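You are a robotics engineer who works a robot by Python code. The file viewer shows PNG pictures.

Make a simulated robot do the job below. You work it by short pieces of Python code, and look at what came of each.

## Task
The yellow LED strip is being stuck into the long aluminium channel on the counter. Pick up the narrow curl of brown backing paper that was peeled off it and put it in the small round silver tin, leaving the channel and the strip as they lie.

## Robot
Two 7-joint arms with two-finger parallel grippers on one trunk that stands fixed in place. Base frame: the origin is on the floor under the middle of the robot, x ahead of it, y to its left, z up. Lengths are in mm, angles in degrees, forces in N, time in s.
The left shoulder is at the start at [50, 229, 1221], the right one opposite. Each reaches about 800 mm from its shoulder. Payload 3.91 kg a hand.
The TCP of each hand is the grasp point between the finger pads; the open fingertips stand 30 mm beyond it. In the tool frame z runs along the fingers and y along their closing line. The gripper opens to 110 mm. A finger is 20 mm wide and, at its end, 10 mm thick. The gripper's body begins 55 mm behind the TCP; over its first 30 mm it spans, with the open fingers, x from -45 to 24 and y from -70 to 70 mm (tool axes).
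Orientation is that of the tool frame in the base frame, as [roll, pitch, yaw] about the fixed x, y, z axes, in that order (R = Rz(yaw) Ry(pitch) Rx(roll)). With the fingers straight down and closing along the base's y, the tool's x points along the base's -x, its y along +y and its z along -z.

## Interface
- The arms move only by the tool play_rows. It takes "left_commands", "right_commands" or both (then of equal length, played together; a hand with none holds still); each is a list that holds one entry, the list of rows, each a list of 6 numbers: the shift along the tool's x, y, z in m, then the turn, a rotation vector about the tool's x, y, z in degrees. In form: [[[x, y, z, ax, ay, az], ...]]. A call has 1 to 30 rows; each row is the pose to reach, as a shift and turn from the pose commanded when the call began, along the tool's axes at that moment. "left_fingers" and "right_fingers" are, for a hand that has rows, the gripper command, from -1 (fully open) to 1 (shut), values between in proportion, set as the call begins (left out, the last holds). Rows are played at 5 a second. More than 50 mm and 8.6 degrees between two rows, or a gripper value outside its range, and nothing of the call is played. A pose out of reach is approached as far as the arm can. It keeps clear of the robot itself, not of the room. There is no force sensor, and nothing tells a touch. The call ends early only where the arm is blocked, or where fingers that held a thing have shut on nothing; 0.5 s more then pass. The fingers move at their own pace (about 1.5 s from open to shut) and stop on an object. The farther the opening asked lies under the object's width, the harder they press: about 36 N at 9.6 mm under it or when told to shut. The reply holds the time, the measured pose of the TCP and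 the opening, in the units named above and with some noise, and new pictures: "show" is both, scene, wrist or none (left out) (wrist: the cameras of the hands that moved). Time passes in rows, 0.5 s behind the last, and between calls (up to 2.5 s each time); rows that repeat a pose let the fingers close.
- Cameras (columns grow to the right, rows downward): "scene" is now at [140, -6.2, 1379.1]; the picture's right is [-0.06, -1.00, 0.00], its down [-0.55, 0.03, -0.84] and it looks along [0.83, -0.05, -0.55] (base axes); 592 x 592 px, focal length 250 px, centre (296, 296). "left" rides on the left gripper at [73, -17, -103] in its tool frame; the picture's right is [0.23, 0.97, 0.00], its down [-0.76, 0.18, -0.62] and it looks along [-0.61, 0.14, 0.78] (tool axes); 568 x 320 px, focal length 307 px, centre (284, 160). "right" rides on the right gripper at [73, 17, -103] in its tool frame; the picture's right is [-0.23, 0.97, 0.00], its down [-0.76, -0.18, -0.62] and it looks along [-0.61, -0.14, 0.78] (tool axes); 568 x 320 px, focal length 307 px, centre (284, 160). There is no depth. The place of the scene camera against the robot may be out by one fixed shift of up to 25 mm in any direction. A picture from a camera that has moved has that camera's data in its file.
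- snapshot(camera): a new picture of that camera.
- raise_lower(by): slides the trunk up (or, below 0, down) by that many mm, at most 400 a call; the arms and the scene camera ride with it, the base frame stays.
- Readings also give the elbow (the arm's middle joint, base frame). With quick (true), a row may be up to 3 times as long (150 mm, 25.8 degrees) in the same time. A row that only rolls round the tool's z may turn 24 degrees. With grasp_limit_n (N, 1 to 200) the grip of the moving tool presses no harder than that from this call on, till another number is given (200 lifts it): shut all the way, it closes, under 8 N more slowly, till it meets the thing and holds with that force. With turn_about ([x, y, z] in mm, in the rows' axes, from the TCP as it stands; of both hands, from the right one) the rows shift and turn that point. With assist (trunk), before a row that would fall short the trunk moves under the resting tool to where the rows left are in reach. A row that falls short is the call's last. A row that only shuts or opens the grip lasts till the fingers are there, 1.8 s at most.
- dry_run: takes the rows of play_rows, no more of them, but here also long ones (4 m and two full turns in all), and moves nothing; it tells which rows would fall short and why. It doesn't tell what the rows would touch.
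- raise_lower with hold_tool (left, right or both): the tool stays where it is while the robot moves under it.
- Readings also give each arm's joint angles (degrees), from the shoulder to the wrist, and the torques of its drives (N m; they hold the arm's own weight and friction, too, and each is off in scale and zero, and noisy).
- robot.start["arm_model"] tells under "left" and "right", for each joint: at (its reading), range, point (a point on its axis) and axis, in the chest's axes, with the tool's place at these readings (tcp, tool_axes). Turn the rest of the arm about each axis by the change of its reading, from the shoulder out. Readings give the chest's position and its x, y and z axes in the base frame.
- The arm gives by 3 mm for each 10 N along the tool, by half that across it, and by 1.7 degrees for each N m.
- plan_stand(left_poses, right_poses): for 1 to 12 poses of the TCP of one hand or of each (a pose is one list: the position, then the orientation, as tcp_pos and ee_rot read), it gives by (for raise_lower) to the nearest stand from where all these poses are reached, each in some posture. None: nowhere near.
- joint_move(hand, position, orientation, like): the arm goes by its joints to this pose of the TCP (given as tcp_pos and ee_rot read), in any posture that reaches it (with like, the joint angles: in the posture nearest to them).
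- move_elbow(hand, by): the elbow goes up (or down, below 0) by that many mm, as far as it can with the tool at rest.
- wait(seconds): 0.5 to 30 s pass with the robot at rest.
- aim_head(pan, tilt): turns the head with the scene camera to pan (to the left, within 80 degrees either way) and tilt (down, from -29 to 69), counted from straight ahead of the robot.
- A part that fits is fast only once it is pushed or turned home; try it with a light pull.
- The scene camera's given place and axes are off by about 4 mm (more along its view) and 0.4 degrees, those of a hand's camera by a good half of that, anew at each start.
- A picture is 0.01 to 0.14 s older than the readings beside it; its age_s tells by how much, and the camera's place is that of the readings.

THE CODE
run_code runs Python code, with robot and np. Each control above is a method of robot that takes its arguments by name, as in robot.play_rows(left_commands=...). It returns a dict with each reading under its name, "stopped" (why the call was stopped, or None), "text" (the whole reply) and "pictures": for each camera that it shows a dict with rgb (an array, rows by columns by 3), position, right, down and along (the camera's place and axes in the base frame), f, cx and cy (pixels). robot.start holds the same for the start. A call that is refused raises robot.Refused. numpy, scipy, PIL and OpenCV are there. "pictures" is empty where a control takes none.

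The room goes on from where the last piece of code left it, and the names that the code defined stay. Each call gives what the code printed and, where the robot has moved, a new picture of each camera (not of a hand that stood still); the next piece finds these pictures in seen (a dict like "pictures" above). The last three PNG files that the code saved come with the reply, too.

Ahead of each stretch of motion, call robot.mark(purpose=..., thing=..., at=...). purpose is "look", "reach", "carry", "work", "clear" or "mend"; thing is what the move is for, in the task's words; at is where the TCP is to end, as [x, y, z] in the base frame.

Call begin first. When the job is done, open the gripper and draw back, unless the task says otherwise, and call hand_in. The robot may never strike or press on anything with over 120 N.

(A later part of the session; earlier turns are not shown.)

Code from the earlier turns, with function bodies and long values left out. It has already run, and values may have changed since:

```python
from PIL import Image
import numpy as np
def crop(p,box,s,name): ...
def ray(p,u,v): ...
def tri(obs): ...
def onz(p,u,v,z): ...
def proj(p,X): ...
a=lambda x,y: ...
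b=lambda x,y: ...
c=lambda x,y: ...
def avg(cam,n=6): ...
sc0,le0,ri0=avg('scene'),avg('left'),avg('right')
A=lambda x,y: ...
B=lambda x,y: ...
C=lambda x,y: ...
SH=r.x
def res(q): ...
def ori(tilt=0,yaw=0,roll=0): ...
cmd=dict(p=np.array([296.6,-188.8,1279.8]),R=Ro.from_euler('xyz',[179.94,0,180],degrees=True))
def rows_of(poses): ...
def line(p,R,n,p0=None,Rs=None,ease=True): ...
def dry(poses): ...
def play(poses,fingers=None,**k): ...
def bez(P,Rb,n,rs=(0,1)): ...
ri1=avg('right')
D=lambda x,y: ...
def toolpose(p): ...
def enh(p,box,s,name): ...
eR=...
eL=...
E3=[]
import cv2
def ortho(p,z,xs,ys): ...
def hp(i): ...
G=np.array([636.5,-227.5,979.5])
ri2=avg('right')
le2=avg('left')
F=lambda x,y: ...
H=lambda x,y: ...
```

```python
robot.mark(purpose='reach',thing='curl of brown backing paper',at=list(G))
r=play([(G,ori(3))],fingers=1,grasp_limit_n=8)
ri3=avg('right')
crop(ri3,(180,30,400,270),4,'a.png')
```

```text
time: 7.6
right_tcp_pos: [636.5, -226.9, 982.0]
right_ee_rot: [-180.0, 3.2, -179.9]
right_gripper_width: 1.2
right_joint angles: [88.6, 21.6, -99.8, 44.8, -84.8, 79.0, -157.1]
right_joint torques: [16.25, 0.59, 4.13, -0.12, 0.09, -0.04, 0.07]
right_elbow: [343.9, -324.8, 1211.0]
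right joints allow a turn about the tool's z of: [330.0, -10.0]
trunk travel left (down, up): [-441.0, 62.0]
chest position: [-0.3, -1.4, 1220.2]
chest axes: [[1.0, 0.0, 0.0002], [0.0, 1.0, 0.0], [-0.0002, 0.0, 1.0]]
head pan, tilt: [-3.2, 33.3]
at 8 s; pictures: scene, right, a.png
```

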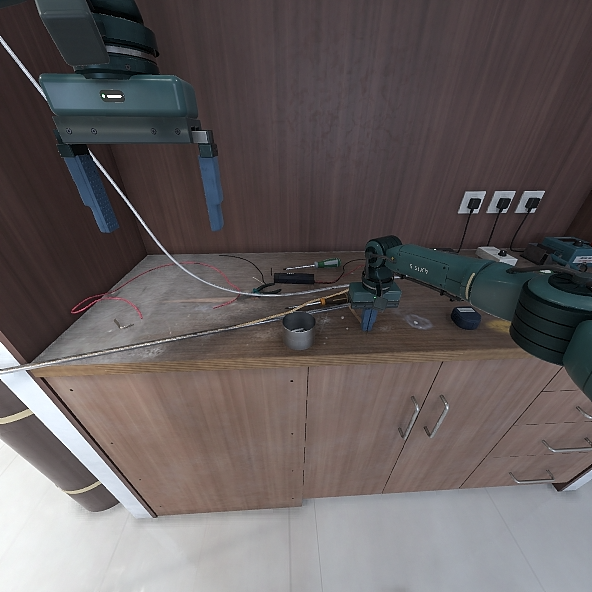

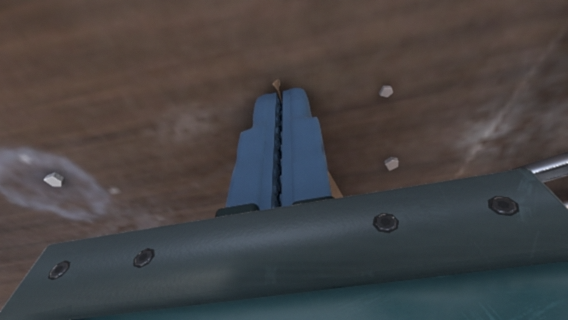

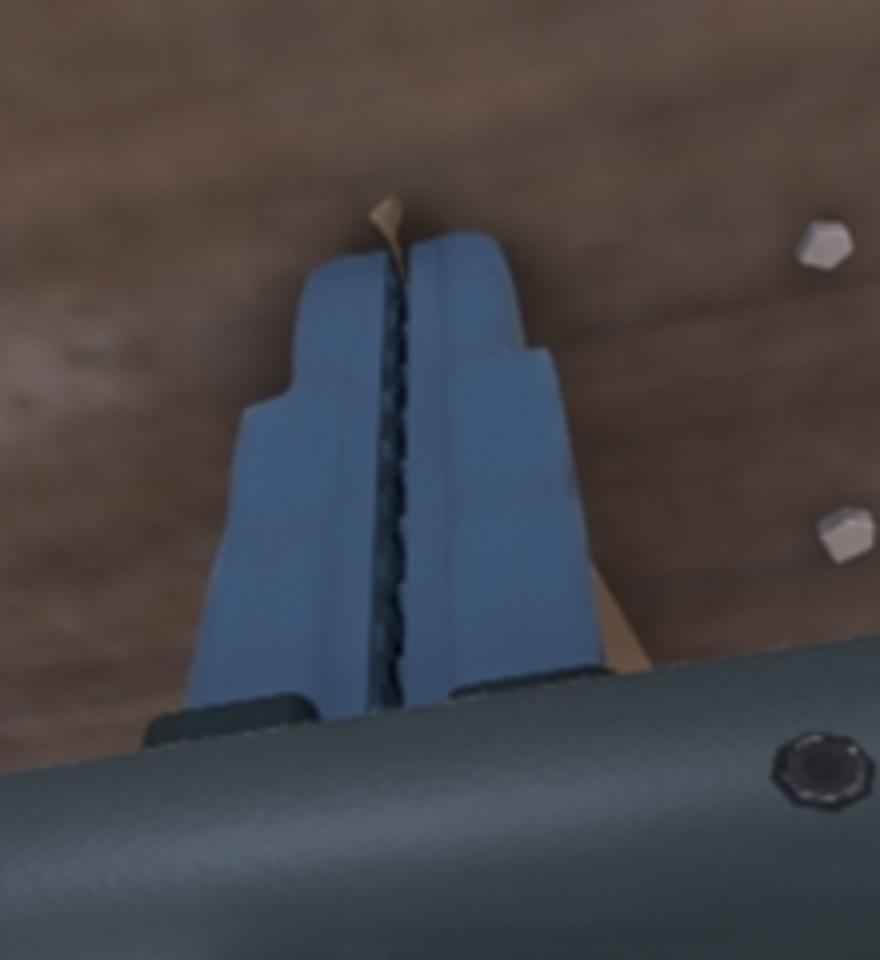

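```python
le3=avg('left');sc3=avg('scene');sc3['position']=sc3['position']+SH
crop(le3,(0,40,110,140),9,'b.png');crop(sc3,(325,285,405,345),12,'a.png')
```

```text
at 8 s; pictures: b.png, a.png
```

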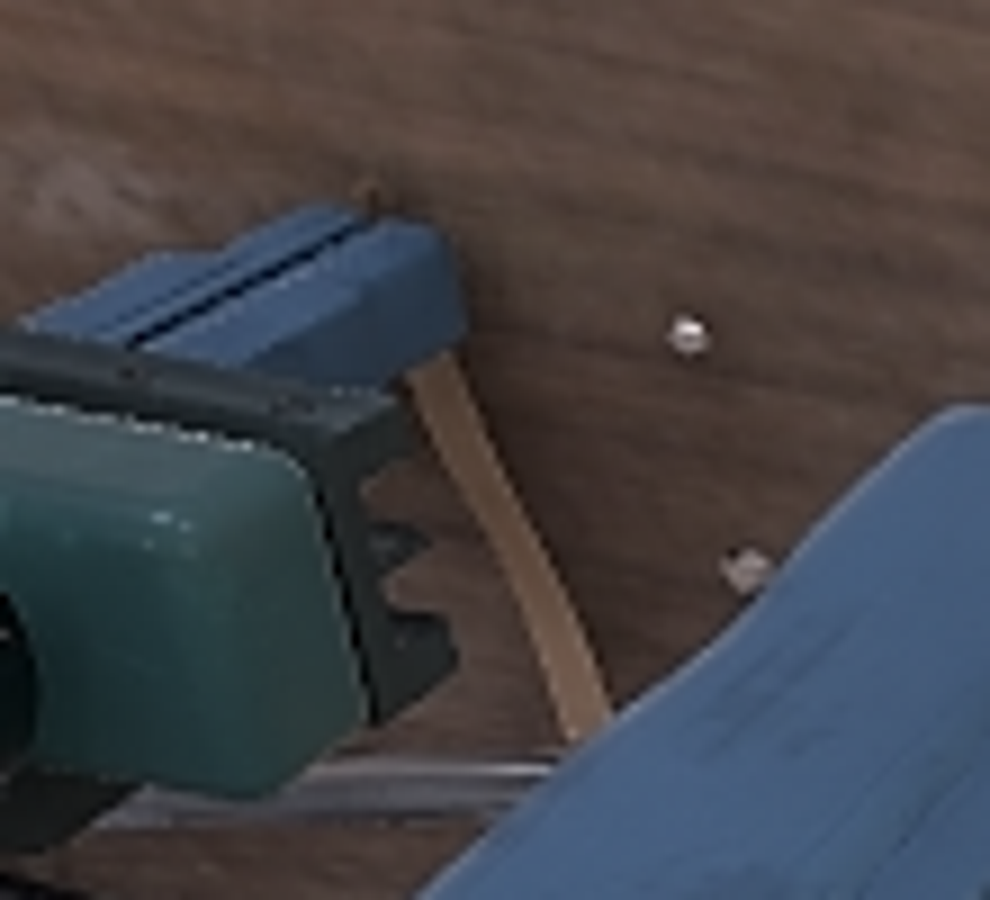

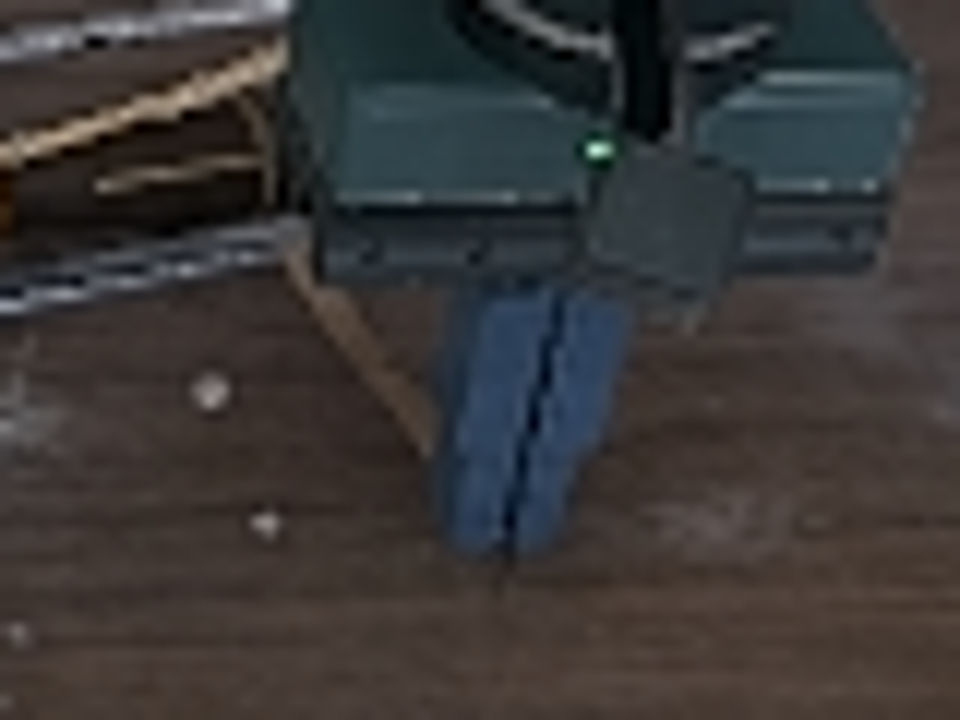

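```python
te=tri([(sc3,325+292/12,285+240/12),(le3,595/9,40+750/9)]);print(te)
TG=np.array([636.8,-227.0,981]);tail=ori(3).inv().apply(te[0]-TG);print(tail,np.linalg.norm(te[0]-[621,-229,955]))
for yaw in(-90,-110,-130):
  for tl in(-40,-55):
    R=ori(tl,yaw);d=R.apply(tail-np.array([0,0,26]));h=d[:2]/np.linalg.norm(d[:2])
    end=np.r_[np.array([609,-49.6])+h*22,958];p=end-R.apply(tail)
    print(yaw,tl,'dir',d.round(0),'slope',np.degrees(np.arctan2(-d[2],np.hypot(*d[:2]))).round(0),'tcp',p.round(0))
    dry([((630,-222,1060),ori(3,0)),((610,-130,1110),ori(tl/2,yaw*.7)),(p+[0,0,70],R),(p,R)])
```

```text
(array([ 726.1, -204. ,  963.9]), [0.7, 0.7])
[-88.2826726   23.          21.75016594] 108.39843172297284
-90 -40 dir [ 23. -70. -53.] slope 36.0 tcp [ 593.  -17. 1031.]
every row is in reach
-90 -55 dir [ 23. -54. -70.] slope 50.0 tcp [ 595.  -37. 1043.]
every row is in reach
-110 -40 dir [ -2. -74. -53.] slope 36.0 tcp [ 605.  -13. 1031.]
every row is in reach
-110 -55 dir [  3. -59. -70.] slope 50.0 tcp [ 600.  -33. 1043.]
every row is in reach
-130 -40 dir [-28. -69. -53.] slope 36.0 tcp [ 618.  -14. 1031.]
every row is in reach
-130 -55 dir [-17. -56. -70.] slope 50.0 tcp [ 606.  -31. 1043.]
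every row is in reach
at 8 s; pictures: scene
```

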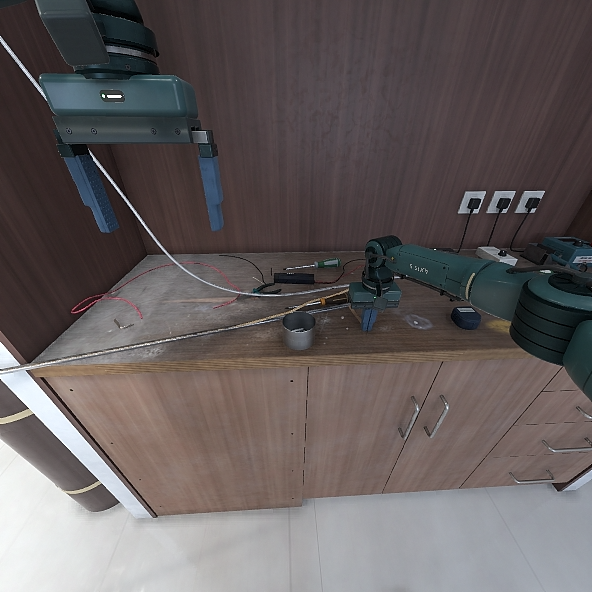

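```python
path=bez([(636,-227.5,1050),(620,-200,1085)],ori(-8,-35),11,rs=(0.25,1))
dry(path)
robot.mark(purpose='carry',thing='curl of brown backing paper',at=[620,-200,1085])
r=play(path)
le4=avg('left');sc4=avg('scene');sc4['position']=sc4['position']+SH;ri4=avg('right')
crop(le4,(0,40,200,200),5,'b.png');crop(sc4,(320,240,440,340),8,'a.png')
```

```text
every row is in reach
time: 10.7
right_tcp_pos: [619.8, -199.9, 1084.4]
right_ee_rot: [-179.9, -7.8, 145.0]
right_gripper_width: 1.6
right_joint angles: [96.8, 15.9, -96.0, 35.4, -76.5, 97.6, -125.2]
right_joint torques: [17.44, 0.74, 4.17, -0.19, 0.13, 0.03, 0.08]
right_elbow: [348.9, -298.0, 1255.8]
right joints allow a turn about the tool's z of: [300.0, -40.0]
trunk travel left (down, up): [-441.0, 62.0]
chest position: [-0.3, -1.6, 1220.2]
chest axes: [[1.0, 0.0, 0.0001], [0.0, 1.0, 0.0002], [-0.0001, -0.0002, 1.0]]
head pan, tilt: [-3.2, 33.3]
at 11 s; pictures: scene, right, b.png, a.png
```

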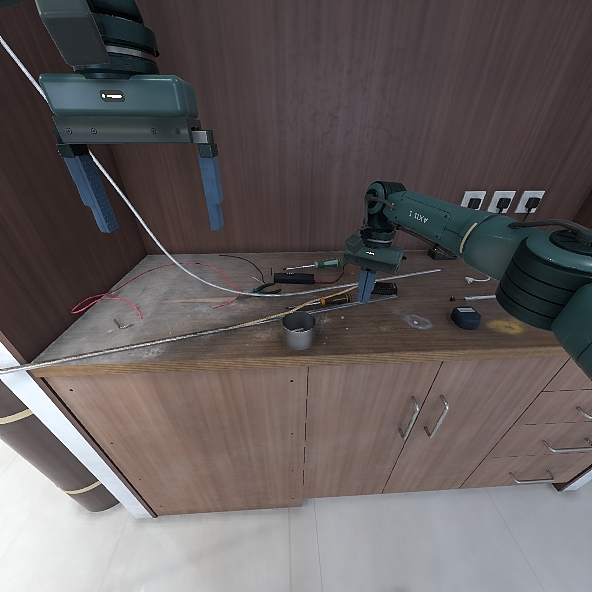

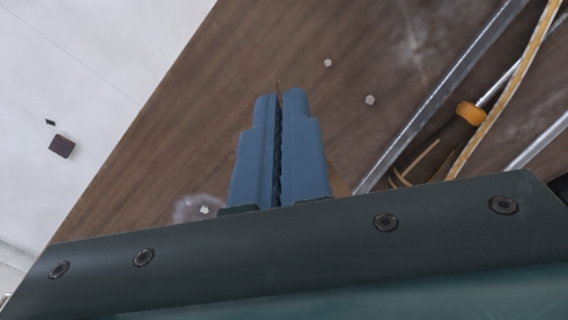

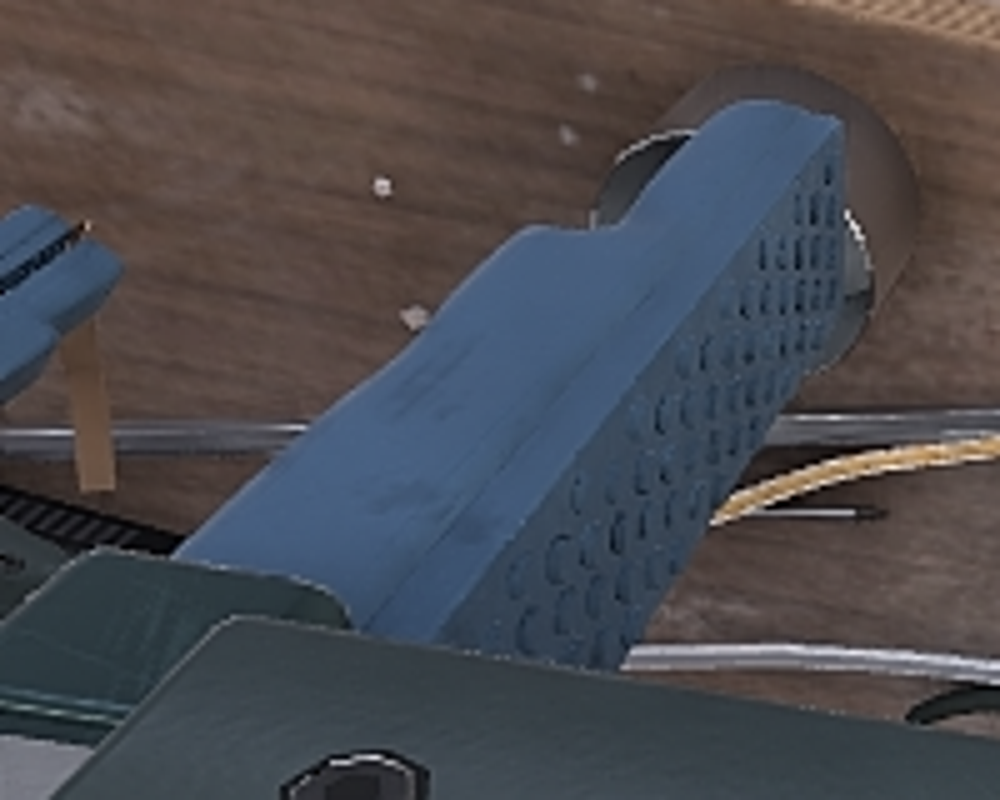

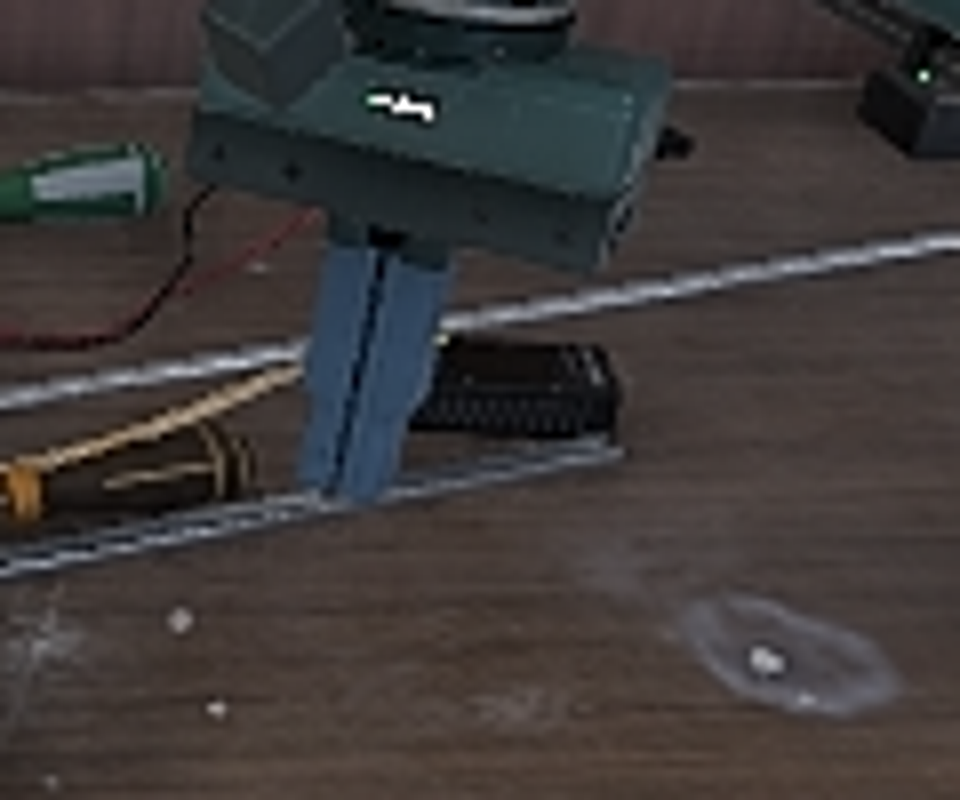

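```python
Rc=cmd['R'];pc=cmd['p']
print(proj(le4,pc+Rc.apply(tail)),(97/5,138))
o,d=ray(le4,97/5,138)
for s in range(540,640,10):
    t=Rc.inv().apply(o+d*s-pc);print(s,t.round(0),np.linalg.norm(t-[16,-1,25]).round(0),proj(ri4,o+d*s).round(0),((proj(sc4,o+d*s)-[320,240])*8).round(0))
crop(ri4,(220,60,400,230),5,'a.png')
```

```text
[ 10.04228095 138.29234759] (19.4, 138)
540 [-35.  38.  -2.] 70.0 [381. 193.] [273. 313.]
550 [-44.  36.   3.] 74.0 [377. 198.] [283. 321.]
560 [-52.  35.   8.] 79.0 [373. 203.] [293. 329.]
570 [-61.  34.  13.] 85.0 [369. 207.] [302. 337.]
580 [-69.  33.  18.] 92.0 [366. 210.] [312. 344.]
590 [-78.  32.  23.] 99.0 [364. 213.] [321. 351.]
600 [-86.  31.  28.] 107.0 [361. 216.] [329. 358.]
610 [-95.  29.  33.] 115.0 [359. 219.] [338. 365.]
620 [-103.   28.   39.] 124.0 [357. 221.] [346. 372.]
630 [-112.   27.   44.] 132.0 [355. 223.] [354. 378.]
at 11 s; pictures: a.png
```

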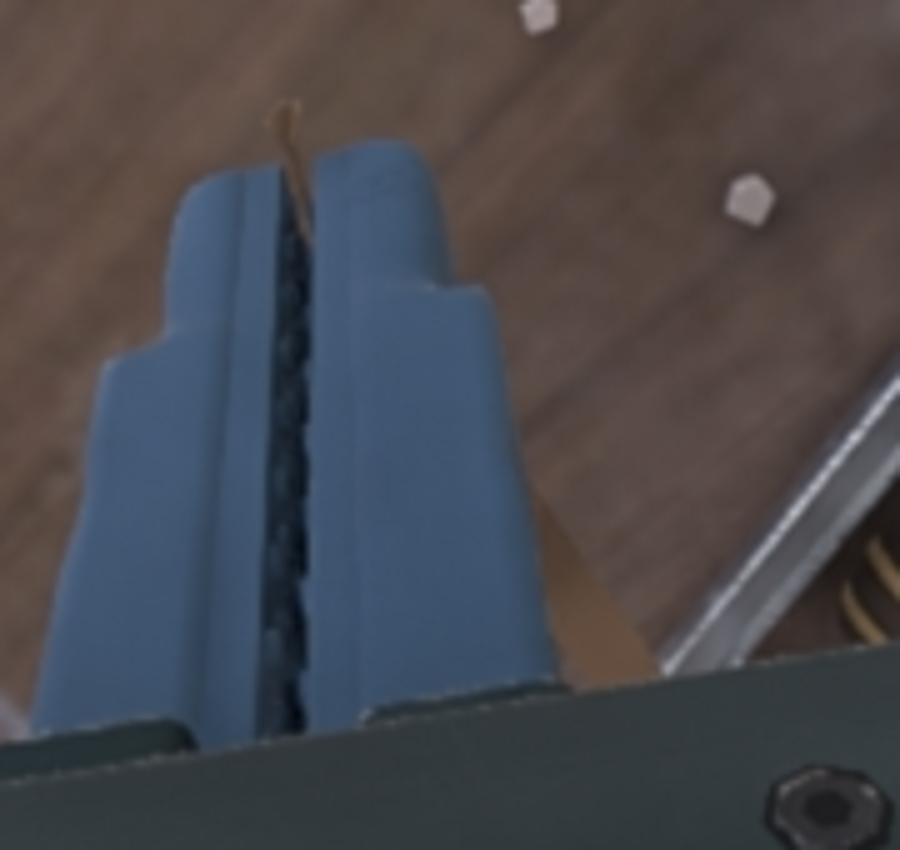

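```python
tail=np.array([-86,31,28.]);TC=np.array([609,-49.6])
Rd=ori(-57,-102);d=Rd.apply(tail-[0,0,26]);h=d[:2]/np.linalg.norm(d[:2]);print(d,h)
P1=np.r_[TC+h*10,1028]-Rd.apply(tail);print(P1)
path=bez([(606,-150,1130),P1],Rd,18)
t=robot.dry_run(right_commands=[rows_of(path)])['text'];print(t)
if 'every row is in reach' in t:
    robot.mark(purpose='carry',thing='curl of brown backing paper',at=[float(x) for x in P1])
    r=play(path)
    le5=avg('left');sc5=avg('scene');sc5['position']=sc5['position']+SH;ri5=avg('right')
    crop(le5,(40,20,240,180),5,'b.png');crop(sc5,(250,260,370,360),8,'a.png');crop(ri5,(190,60,450,260),4,'c.png')
```

```text
[ 20.93294771 -50.61998863 -73.21494691] [ 0.38214519 -0.9241023 ]
[ 587.35489936  -29.54996804 1115.37556182]
every row is in reach
time: 14.8
right_tcp_pos: [587.6, -29.7, 1115.2]
right_ee_rot: [-179.8, -57.1, 78.1]
right_gripper_width: 1.6
right_joint angles: [84.7, 31.8, -81.6, 75.4, -56.6, 50.1, -48.6]
right_joint torques: [15.34, 1.14, 7.14, 0.9, 0.42, -0.66, 0.06]
right_elbow: [322.1, -376.4, 1198.0]
right joints allow a turn about the tool's z of: [270.0, -130.0]
trunk travel left (down, up): [-441.0, 62.0]
chest position: [0.2, -0.4, 1220.1]
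chest axes: [[1.0, 0.0, 0.0], [0.0, 1.0, 0.0], [0.0, 0.0, 1.0]]
head pan, tilt: [-3.2, 33.3]
at 15 s; pictures: scene, right, b.png, a.png, c.png
```

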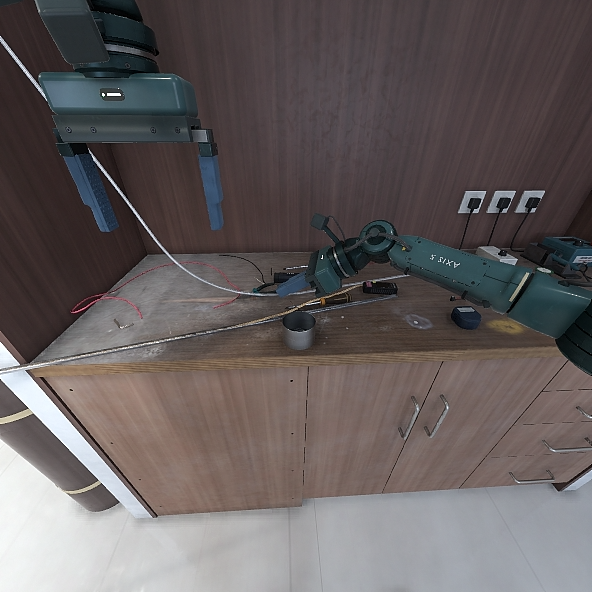

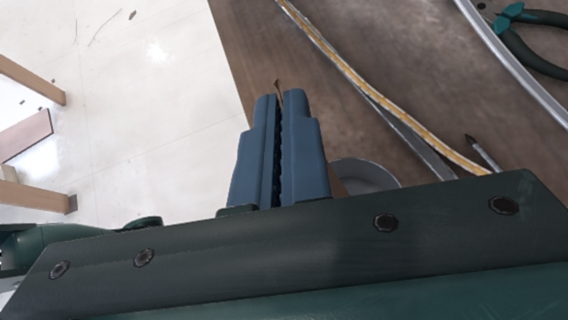

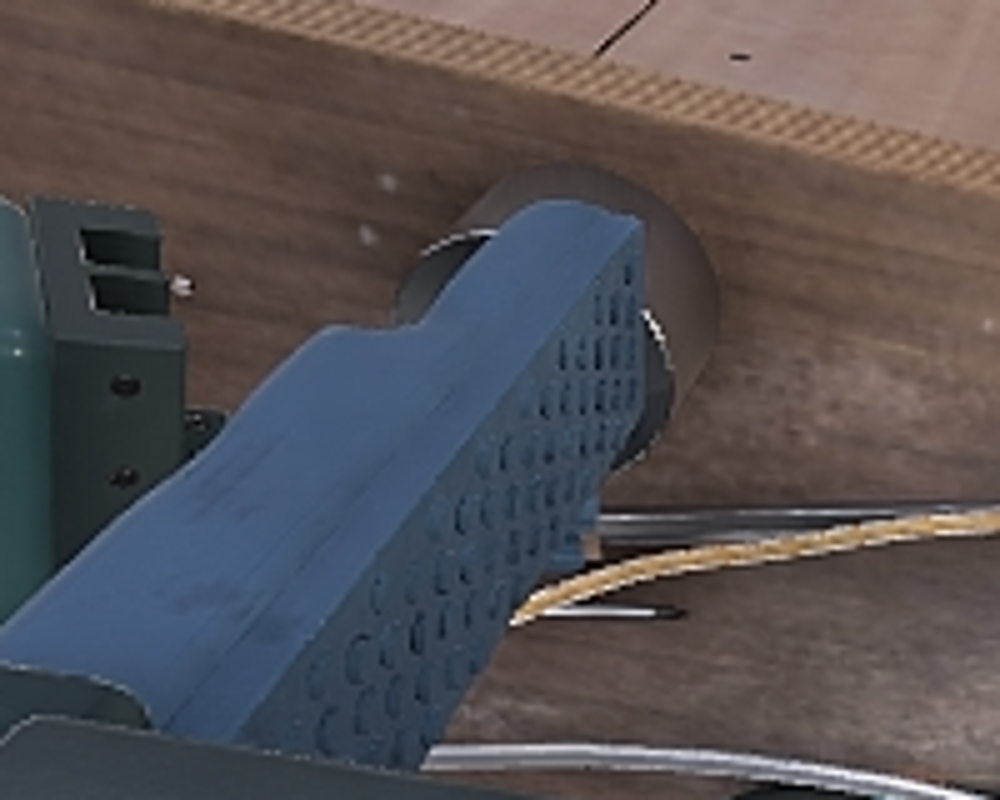

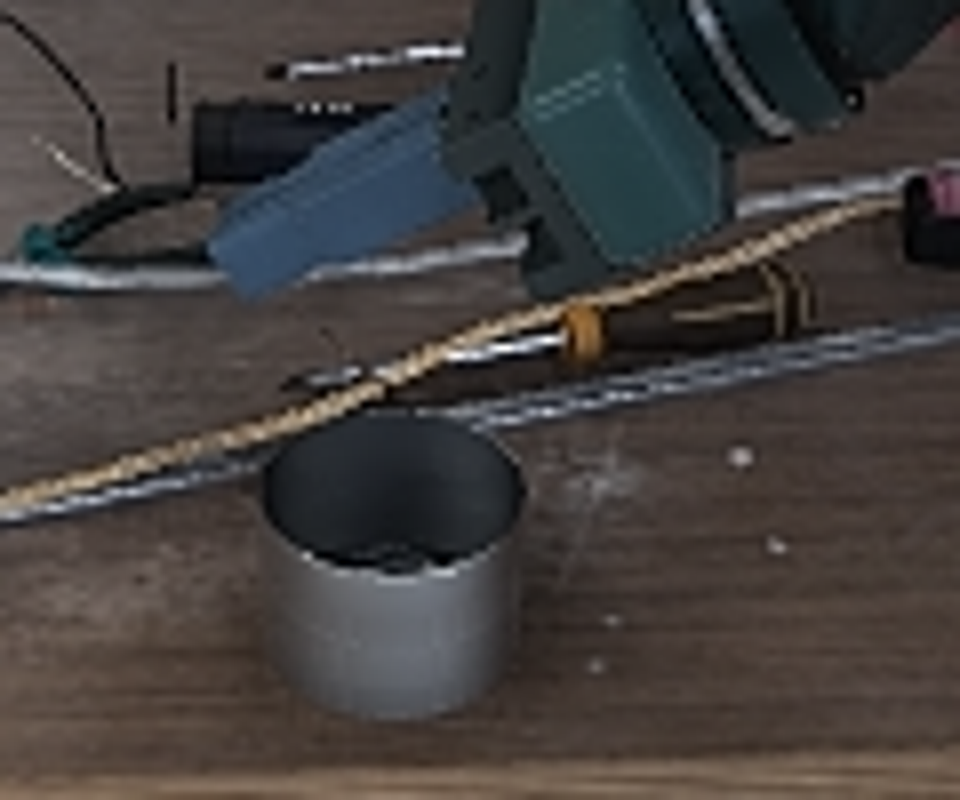

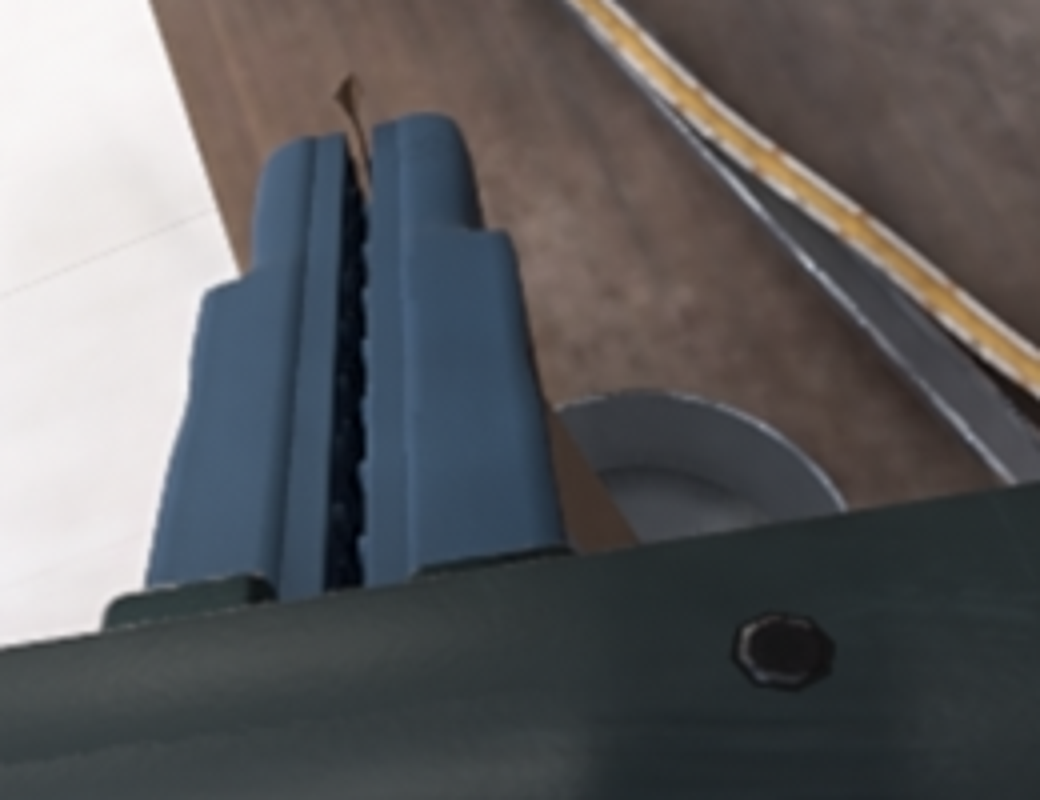

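```python
from PIL import ImageDraw
def over(p,box,s,name,P,img=None):
    im=Image.fromarray(np.array(p['rgb'] if img is None else img).astype(np.uint8)).crop(box);im=im.resize((im.width*s,im.height*s),Image.BICUBIC);dr=ImageDraw.Draw(im)
    for X_ in P:
        u=(proj(p,X_)-box[:2])*s;dr.ellipse([u[0]-2,u[1]-2,u[0]+2,u[1]+2],fill='red')
    im.save(name)
th=np.radians(np.arange(0,360,15));ring=lambda z,r=39.4:list(np.c_[TC[0]+r*np.cos(th),TC[1]+r*np.sin(th),np.full(len(th),z)])
Pp=[P1+Rd.apply(tail),P1+Rd.apply([16,-1,25])]
over(ri5,(250,120,450,240),5,'c.png',ring(1005.5)+ring(952,38)+Pp)
over(sc5,(265,280,325,335),16,'a.png',ring(1005.5)+Pp,np.clip((sc5['rgb']-30)*2.5,0,255))
g=sc5['rgb'][335:360,200:280].mean((0,1))/sc0['rgb'][335:360,200:280].mean((0,1))
over(sc5,(265,280,325,335),16,'b.png',Pp,np.clip(128+(sc5['rgb']-g*sc0['rgb'])*4,0,255))
```

```text
at 15 s; pictures: c.png, a.png, b.png
```

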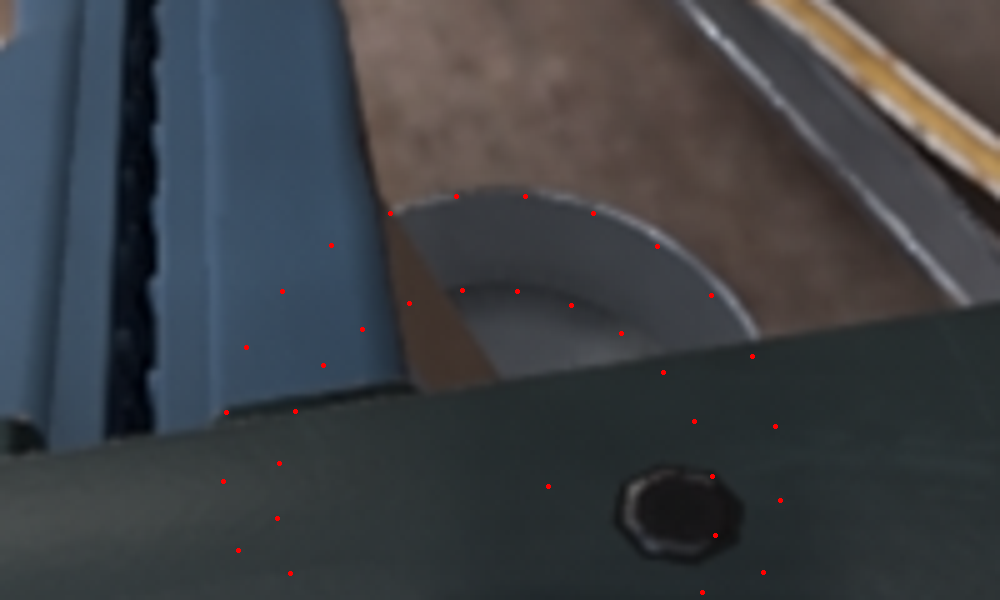

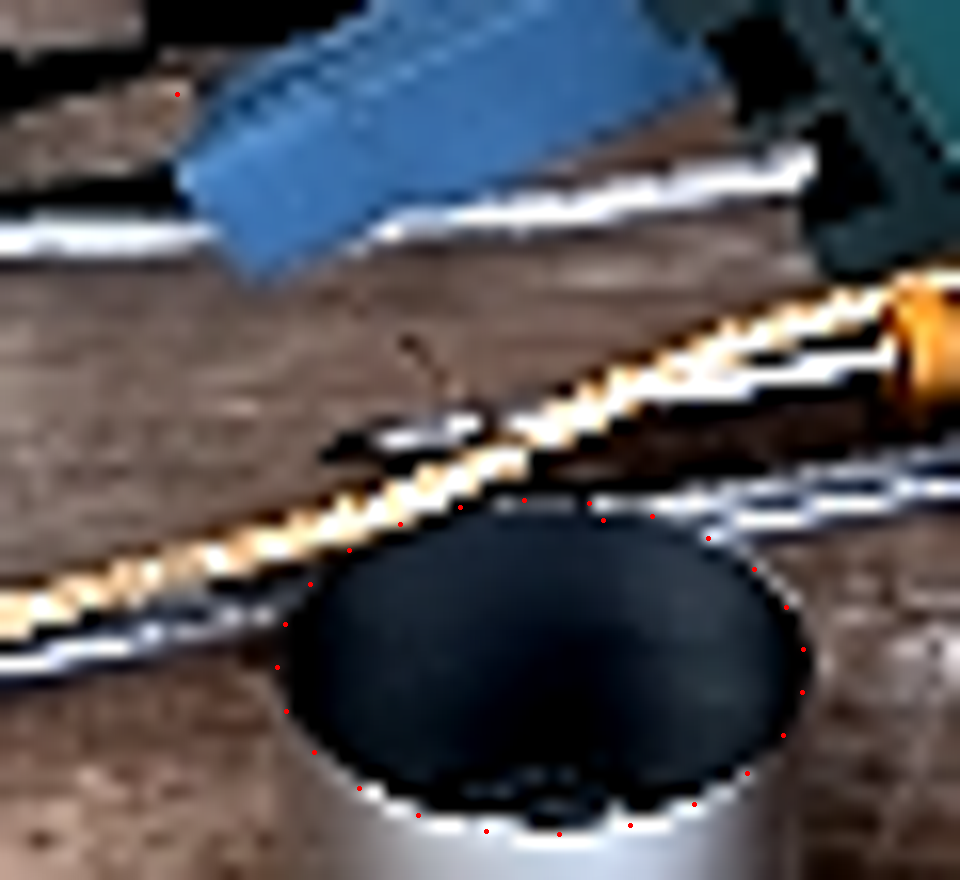

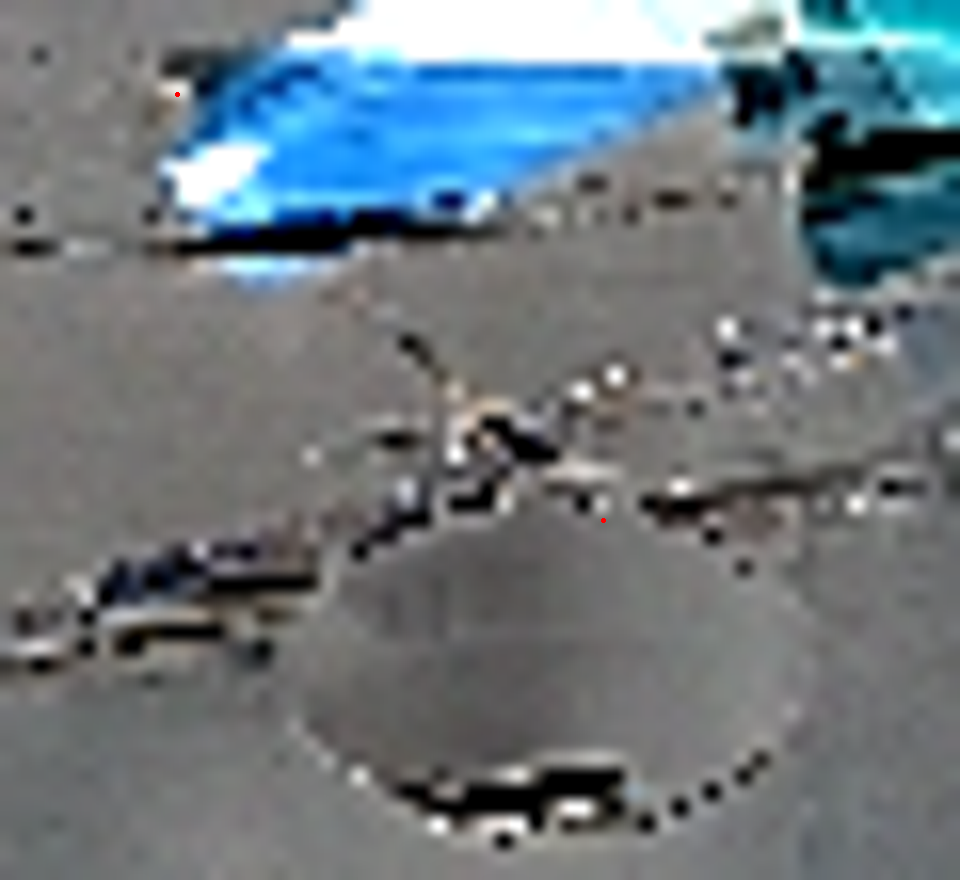

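```python
tail=np.array([-86,30,23.5])
Rd2=ori(-55,-102);d=Rd2.apply(tail-[0,0,26]);h=d[:2]/np.linalg.norm(d[:2])
P2=np.r_[TC+[1,0]+h*26,959]-Rd2.apply(tail);print(P2,'finger low corner',P2+Rd2.apply([-10,0,30]),'body',P2+Rd2.apply([-45,0,-55]))
robot.mark(purpose='carry',thing='curl of brown backing paper',at=[float(x) for x in P2])
r=play(line(P2,Rd2,9))
le6=avg('left');sc6=avg('scene');sc6['position']=sc6['position']+SH;ri6=avg('right')
crop(sc6,(255,275,345,360),11,'a.png');crop(ri6,(190,60,450,260),4,'c.png')
```

```text
[ 595.0651762   -38.63000994 1042.92612206] finger low corner [ 598.98198233  -20.20288588 1017.52730853] body [ 580.33165934 -107.94575698 1037.61098407]
time: 17.0
right_tcp_pos: [596.3, -39.3, 1043.9]
right_ee_rot: [179.6, -55.1, 78.2]
right_gripper_width: 1.6
right_joint angles: [77.8, 30.7, -82.2, 71.4, -58.1, 48.0, -55.3]
right_joint torques: [15.51, 0.35, 6.96, 1.34, 0.58, -0.53, 0.03]
right_elbow: [320.6, -367.7, 1165.4]
right joints allow a turn about the tool's z of: [270.0, -120.0]
trunk travel left (down, up): [-441.0, 62.0]
chest position: [0.2, -0.4, 1220.1]
chest axes: [[1.0, 0.0, 0.0], [0.0, 1.0, 0.0], [0.0, 0.0, 1.0]]
head pan, tilt: [-3.2, 33.3]
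at 17 s; pictures: scene, right, a.png, c.png
```

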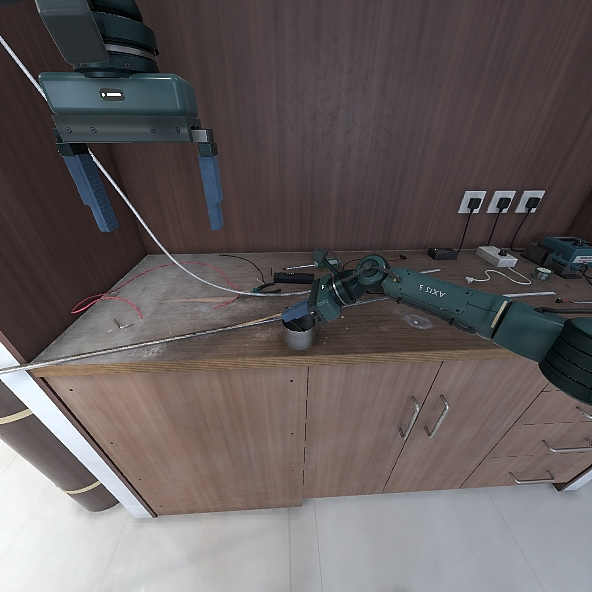

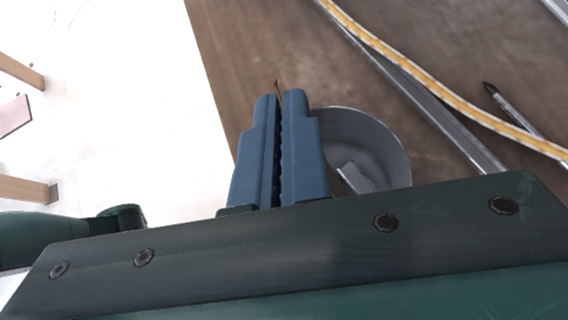

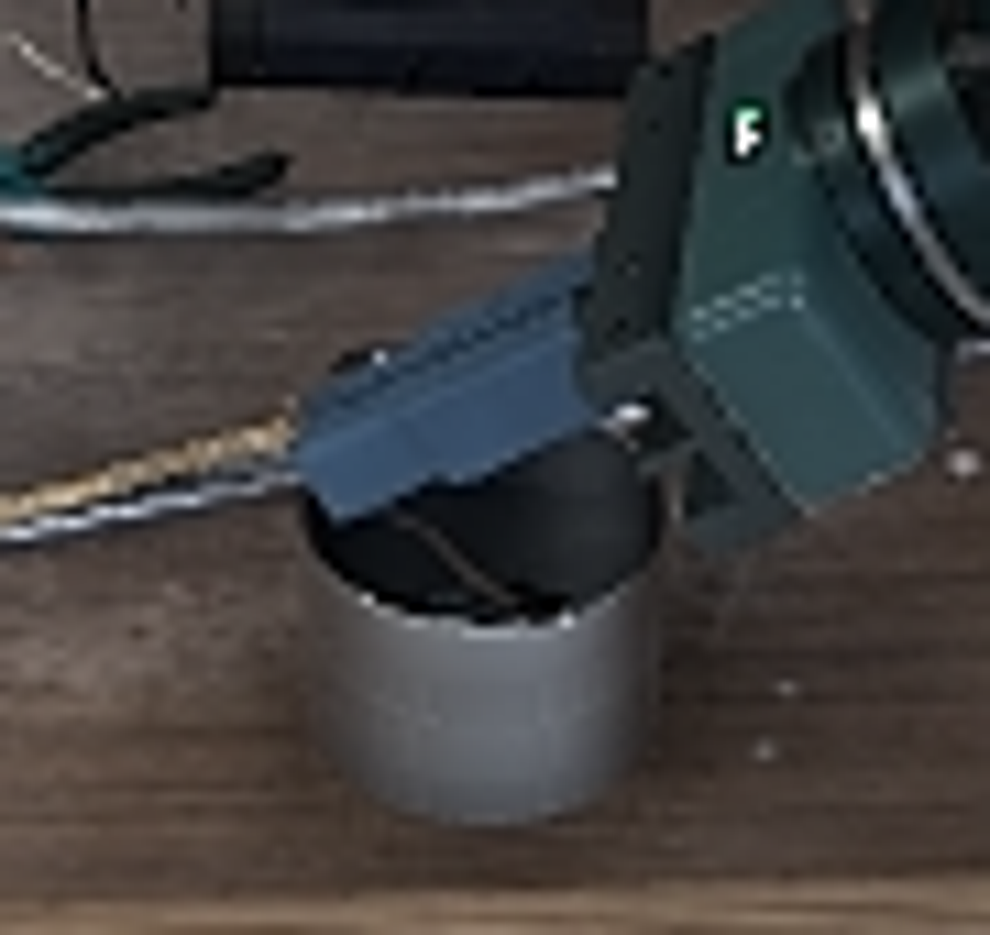

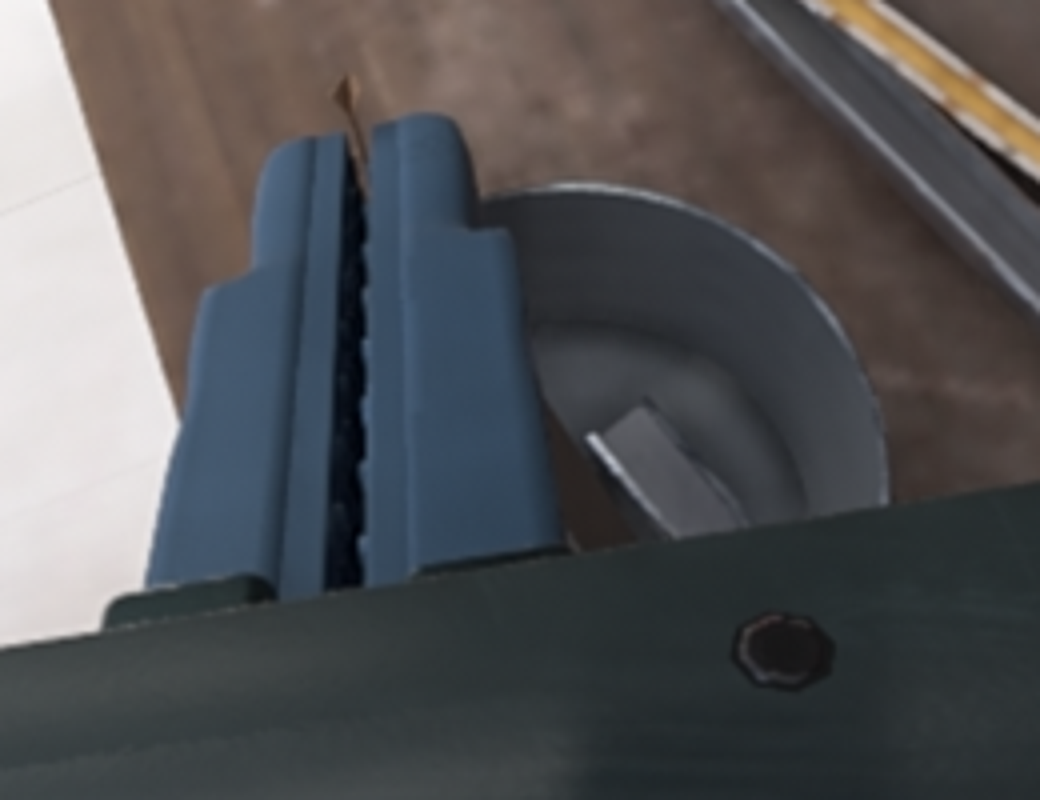

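```python
robot.mark(purpose='clear',thing='curl of brown backing paper',at=[float(x) for x in P2])
r=play([(P2,Rd2)],fingers=0.35)
sc7=avg('scene');sc7['position']=sc7['position']+SH;ri7=avg('right')
crop(sc7,(255,275,345,360),11,'a.png');crop(ri7,(190,60,450,260),4,'c.png')
```

```text
time: 17.8
right_tcp_pos: [596.3, -39.3, 1044.0]
right_ee_rot: [179.6, -55.1, 78.2]
right_gripper_width: 35.4
right_joint angles: [77.8, 30.7, -82.2, 71.4, -58.1, 48.0, -55.3]
right_joint torques: [15.84, 0.58, 7.22, 1.09, 0.57, -0.42, 0.03]
right_elbow: [320.6, -367.7, 1165.4]
right joints allow a turn about the tool's z of: [270.0, -120.0]
trunk travel left (down, up): [-441.0, 62.0]
chest position: [0.2, -0.4, 1220.1]
chest axes: [[1.0, 0.0, 0.0], [0.0, 1.0, 0.0], [0.0, 0.0, 1.0]]
head pan, tilt: [-3.2, 33.3]
at 18 s; pictures: scene, right, a.png, c.png
```

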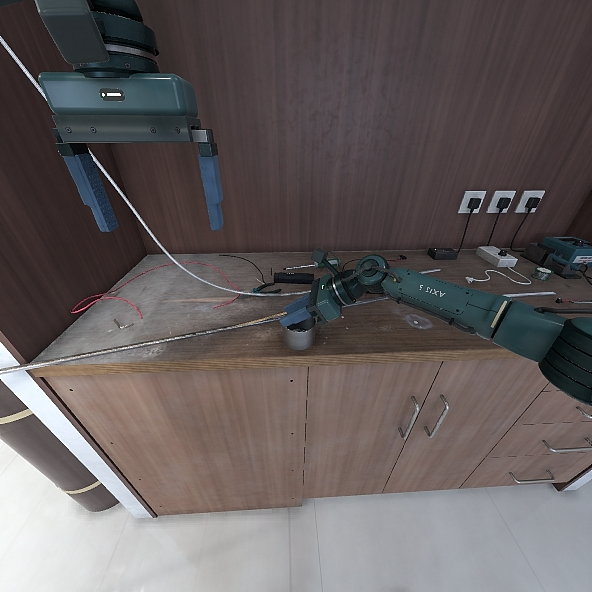

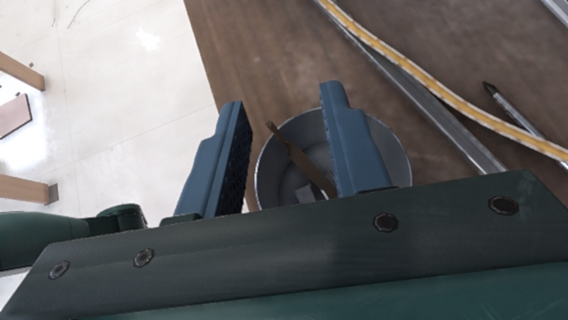

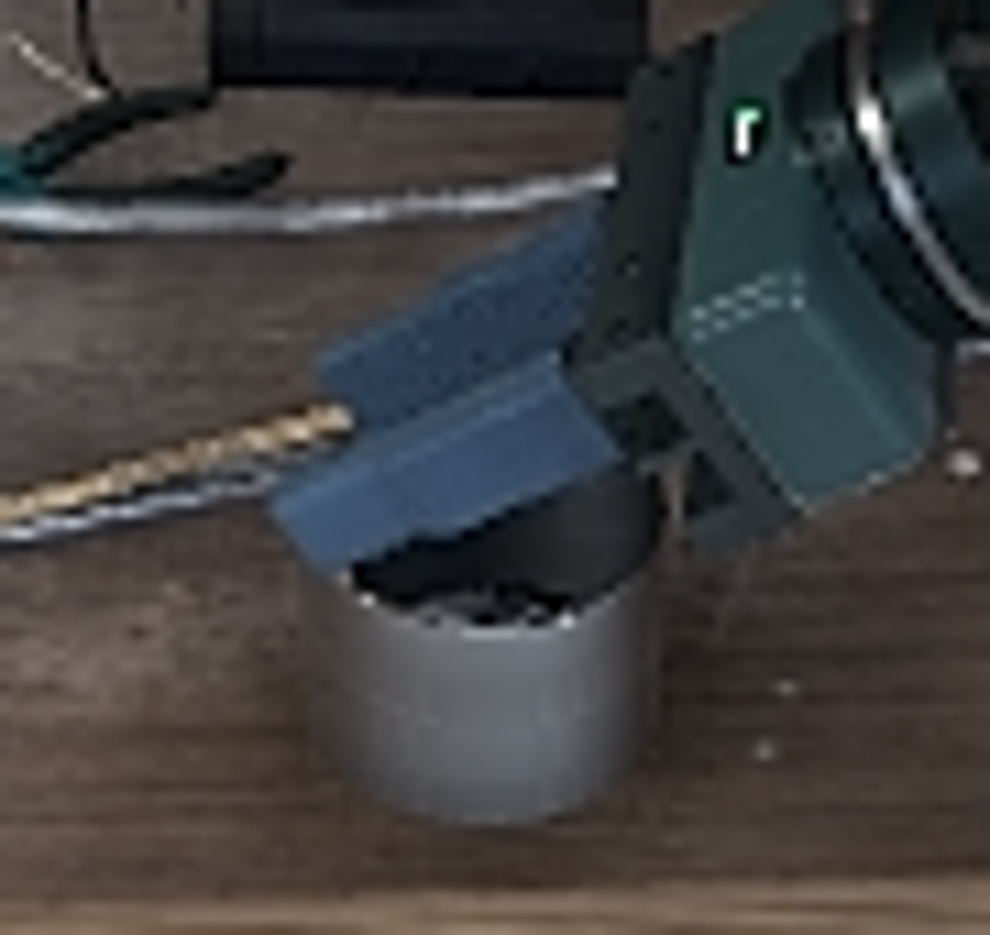

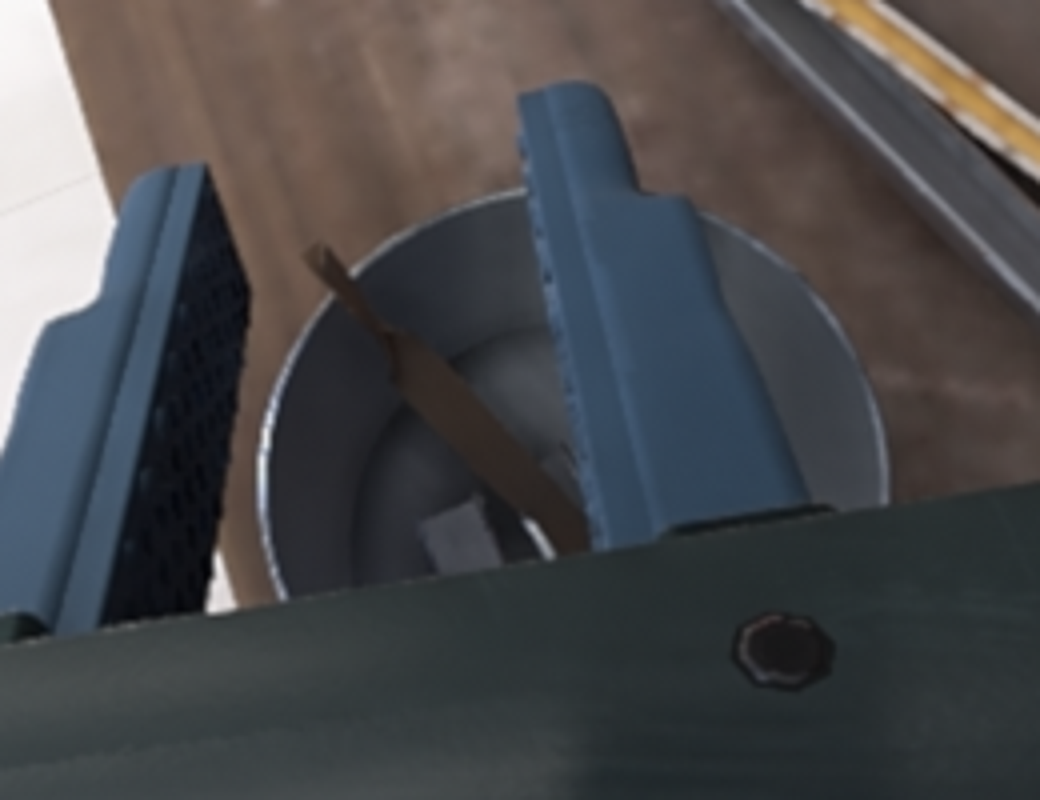

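```python
ri7=avg('right',10);le7=avg('left')
def gam(p,box,s,name,g=0.6):
    a_=np.array(p['rgb'],float)[box[1]:box[3],box[0]:box[2]];a_=np.clip((a_-15)/130,0,1)**g*255
    im=Image.fromarray(a_.astype(np.uint8));im.resize((im.width*s,im.height*s),Image.BICUBIC).save(name)
gam(ri7,(250,110,350,210),10,'a.png',0.8);crop(le7,(105,45,195,130),10,'b.png');gam(sc7,(270,300,325,345),18,'c.png',0.7)
for u,zs in[((270,123),(1005,1010,1015,1020)),((276,131),(1005.5,)),((288,146),(990,995,1000)),((334,195),(965,970,975))]:
    for z in zs:
        x=onz(ri7,*u,z);print(u,x,np.hypot(*(x[:2]-TC)).round(1))
```

```text
(270, 123) [ 591.2   -6.9 1005. ] 46.3
(270, 123) [ 591.5   -9.3 1010. ] 43.9
(270, 123) [ 591.9  -11.8 1015. ] 41.5
(270, 123) [ 592.3  -14.2 1020. ] 39.1
(276, 131) [ 592.8  -13.1 1005.5] 39.9
(288, 146) [595.4 -18.3 990. ] 34.1
(288, 146) [595.6 -20.2 995. ] 32.3
(288, 146) [ 595.9  -22.1 1000. ] 30.5
(334, 195) [610.7 -51.8 965. ] 2.8
(334, 195) [610.5 -52.7 970. ] 3.4
(334, 195) [610.3 -53.5 975. ] 4.1
at 18 s; pictures: a.png, b.png, c.png
```

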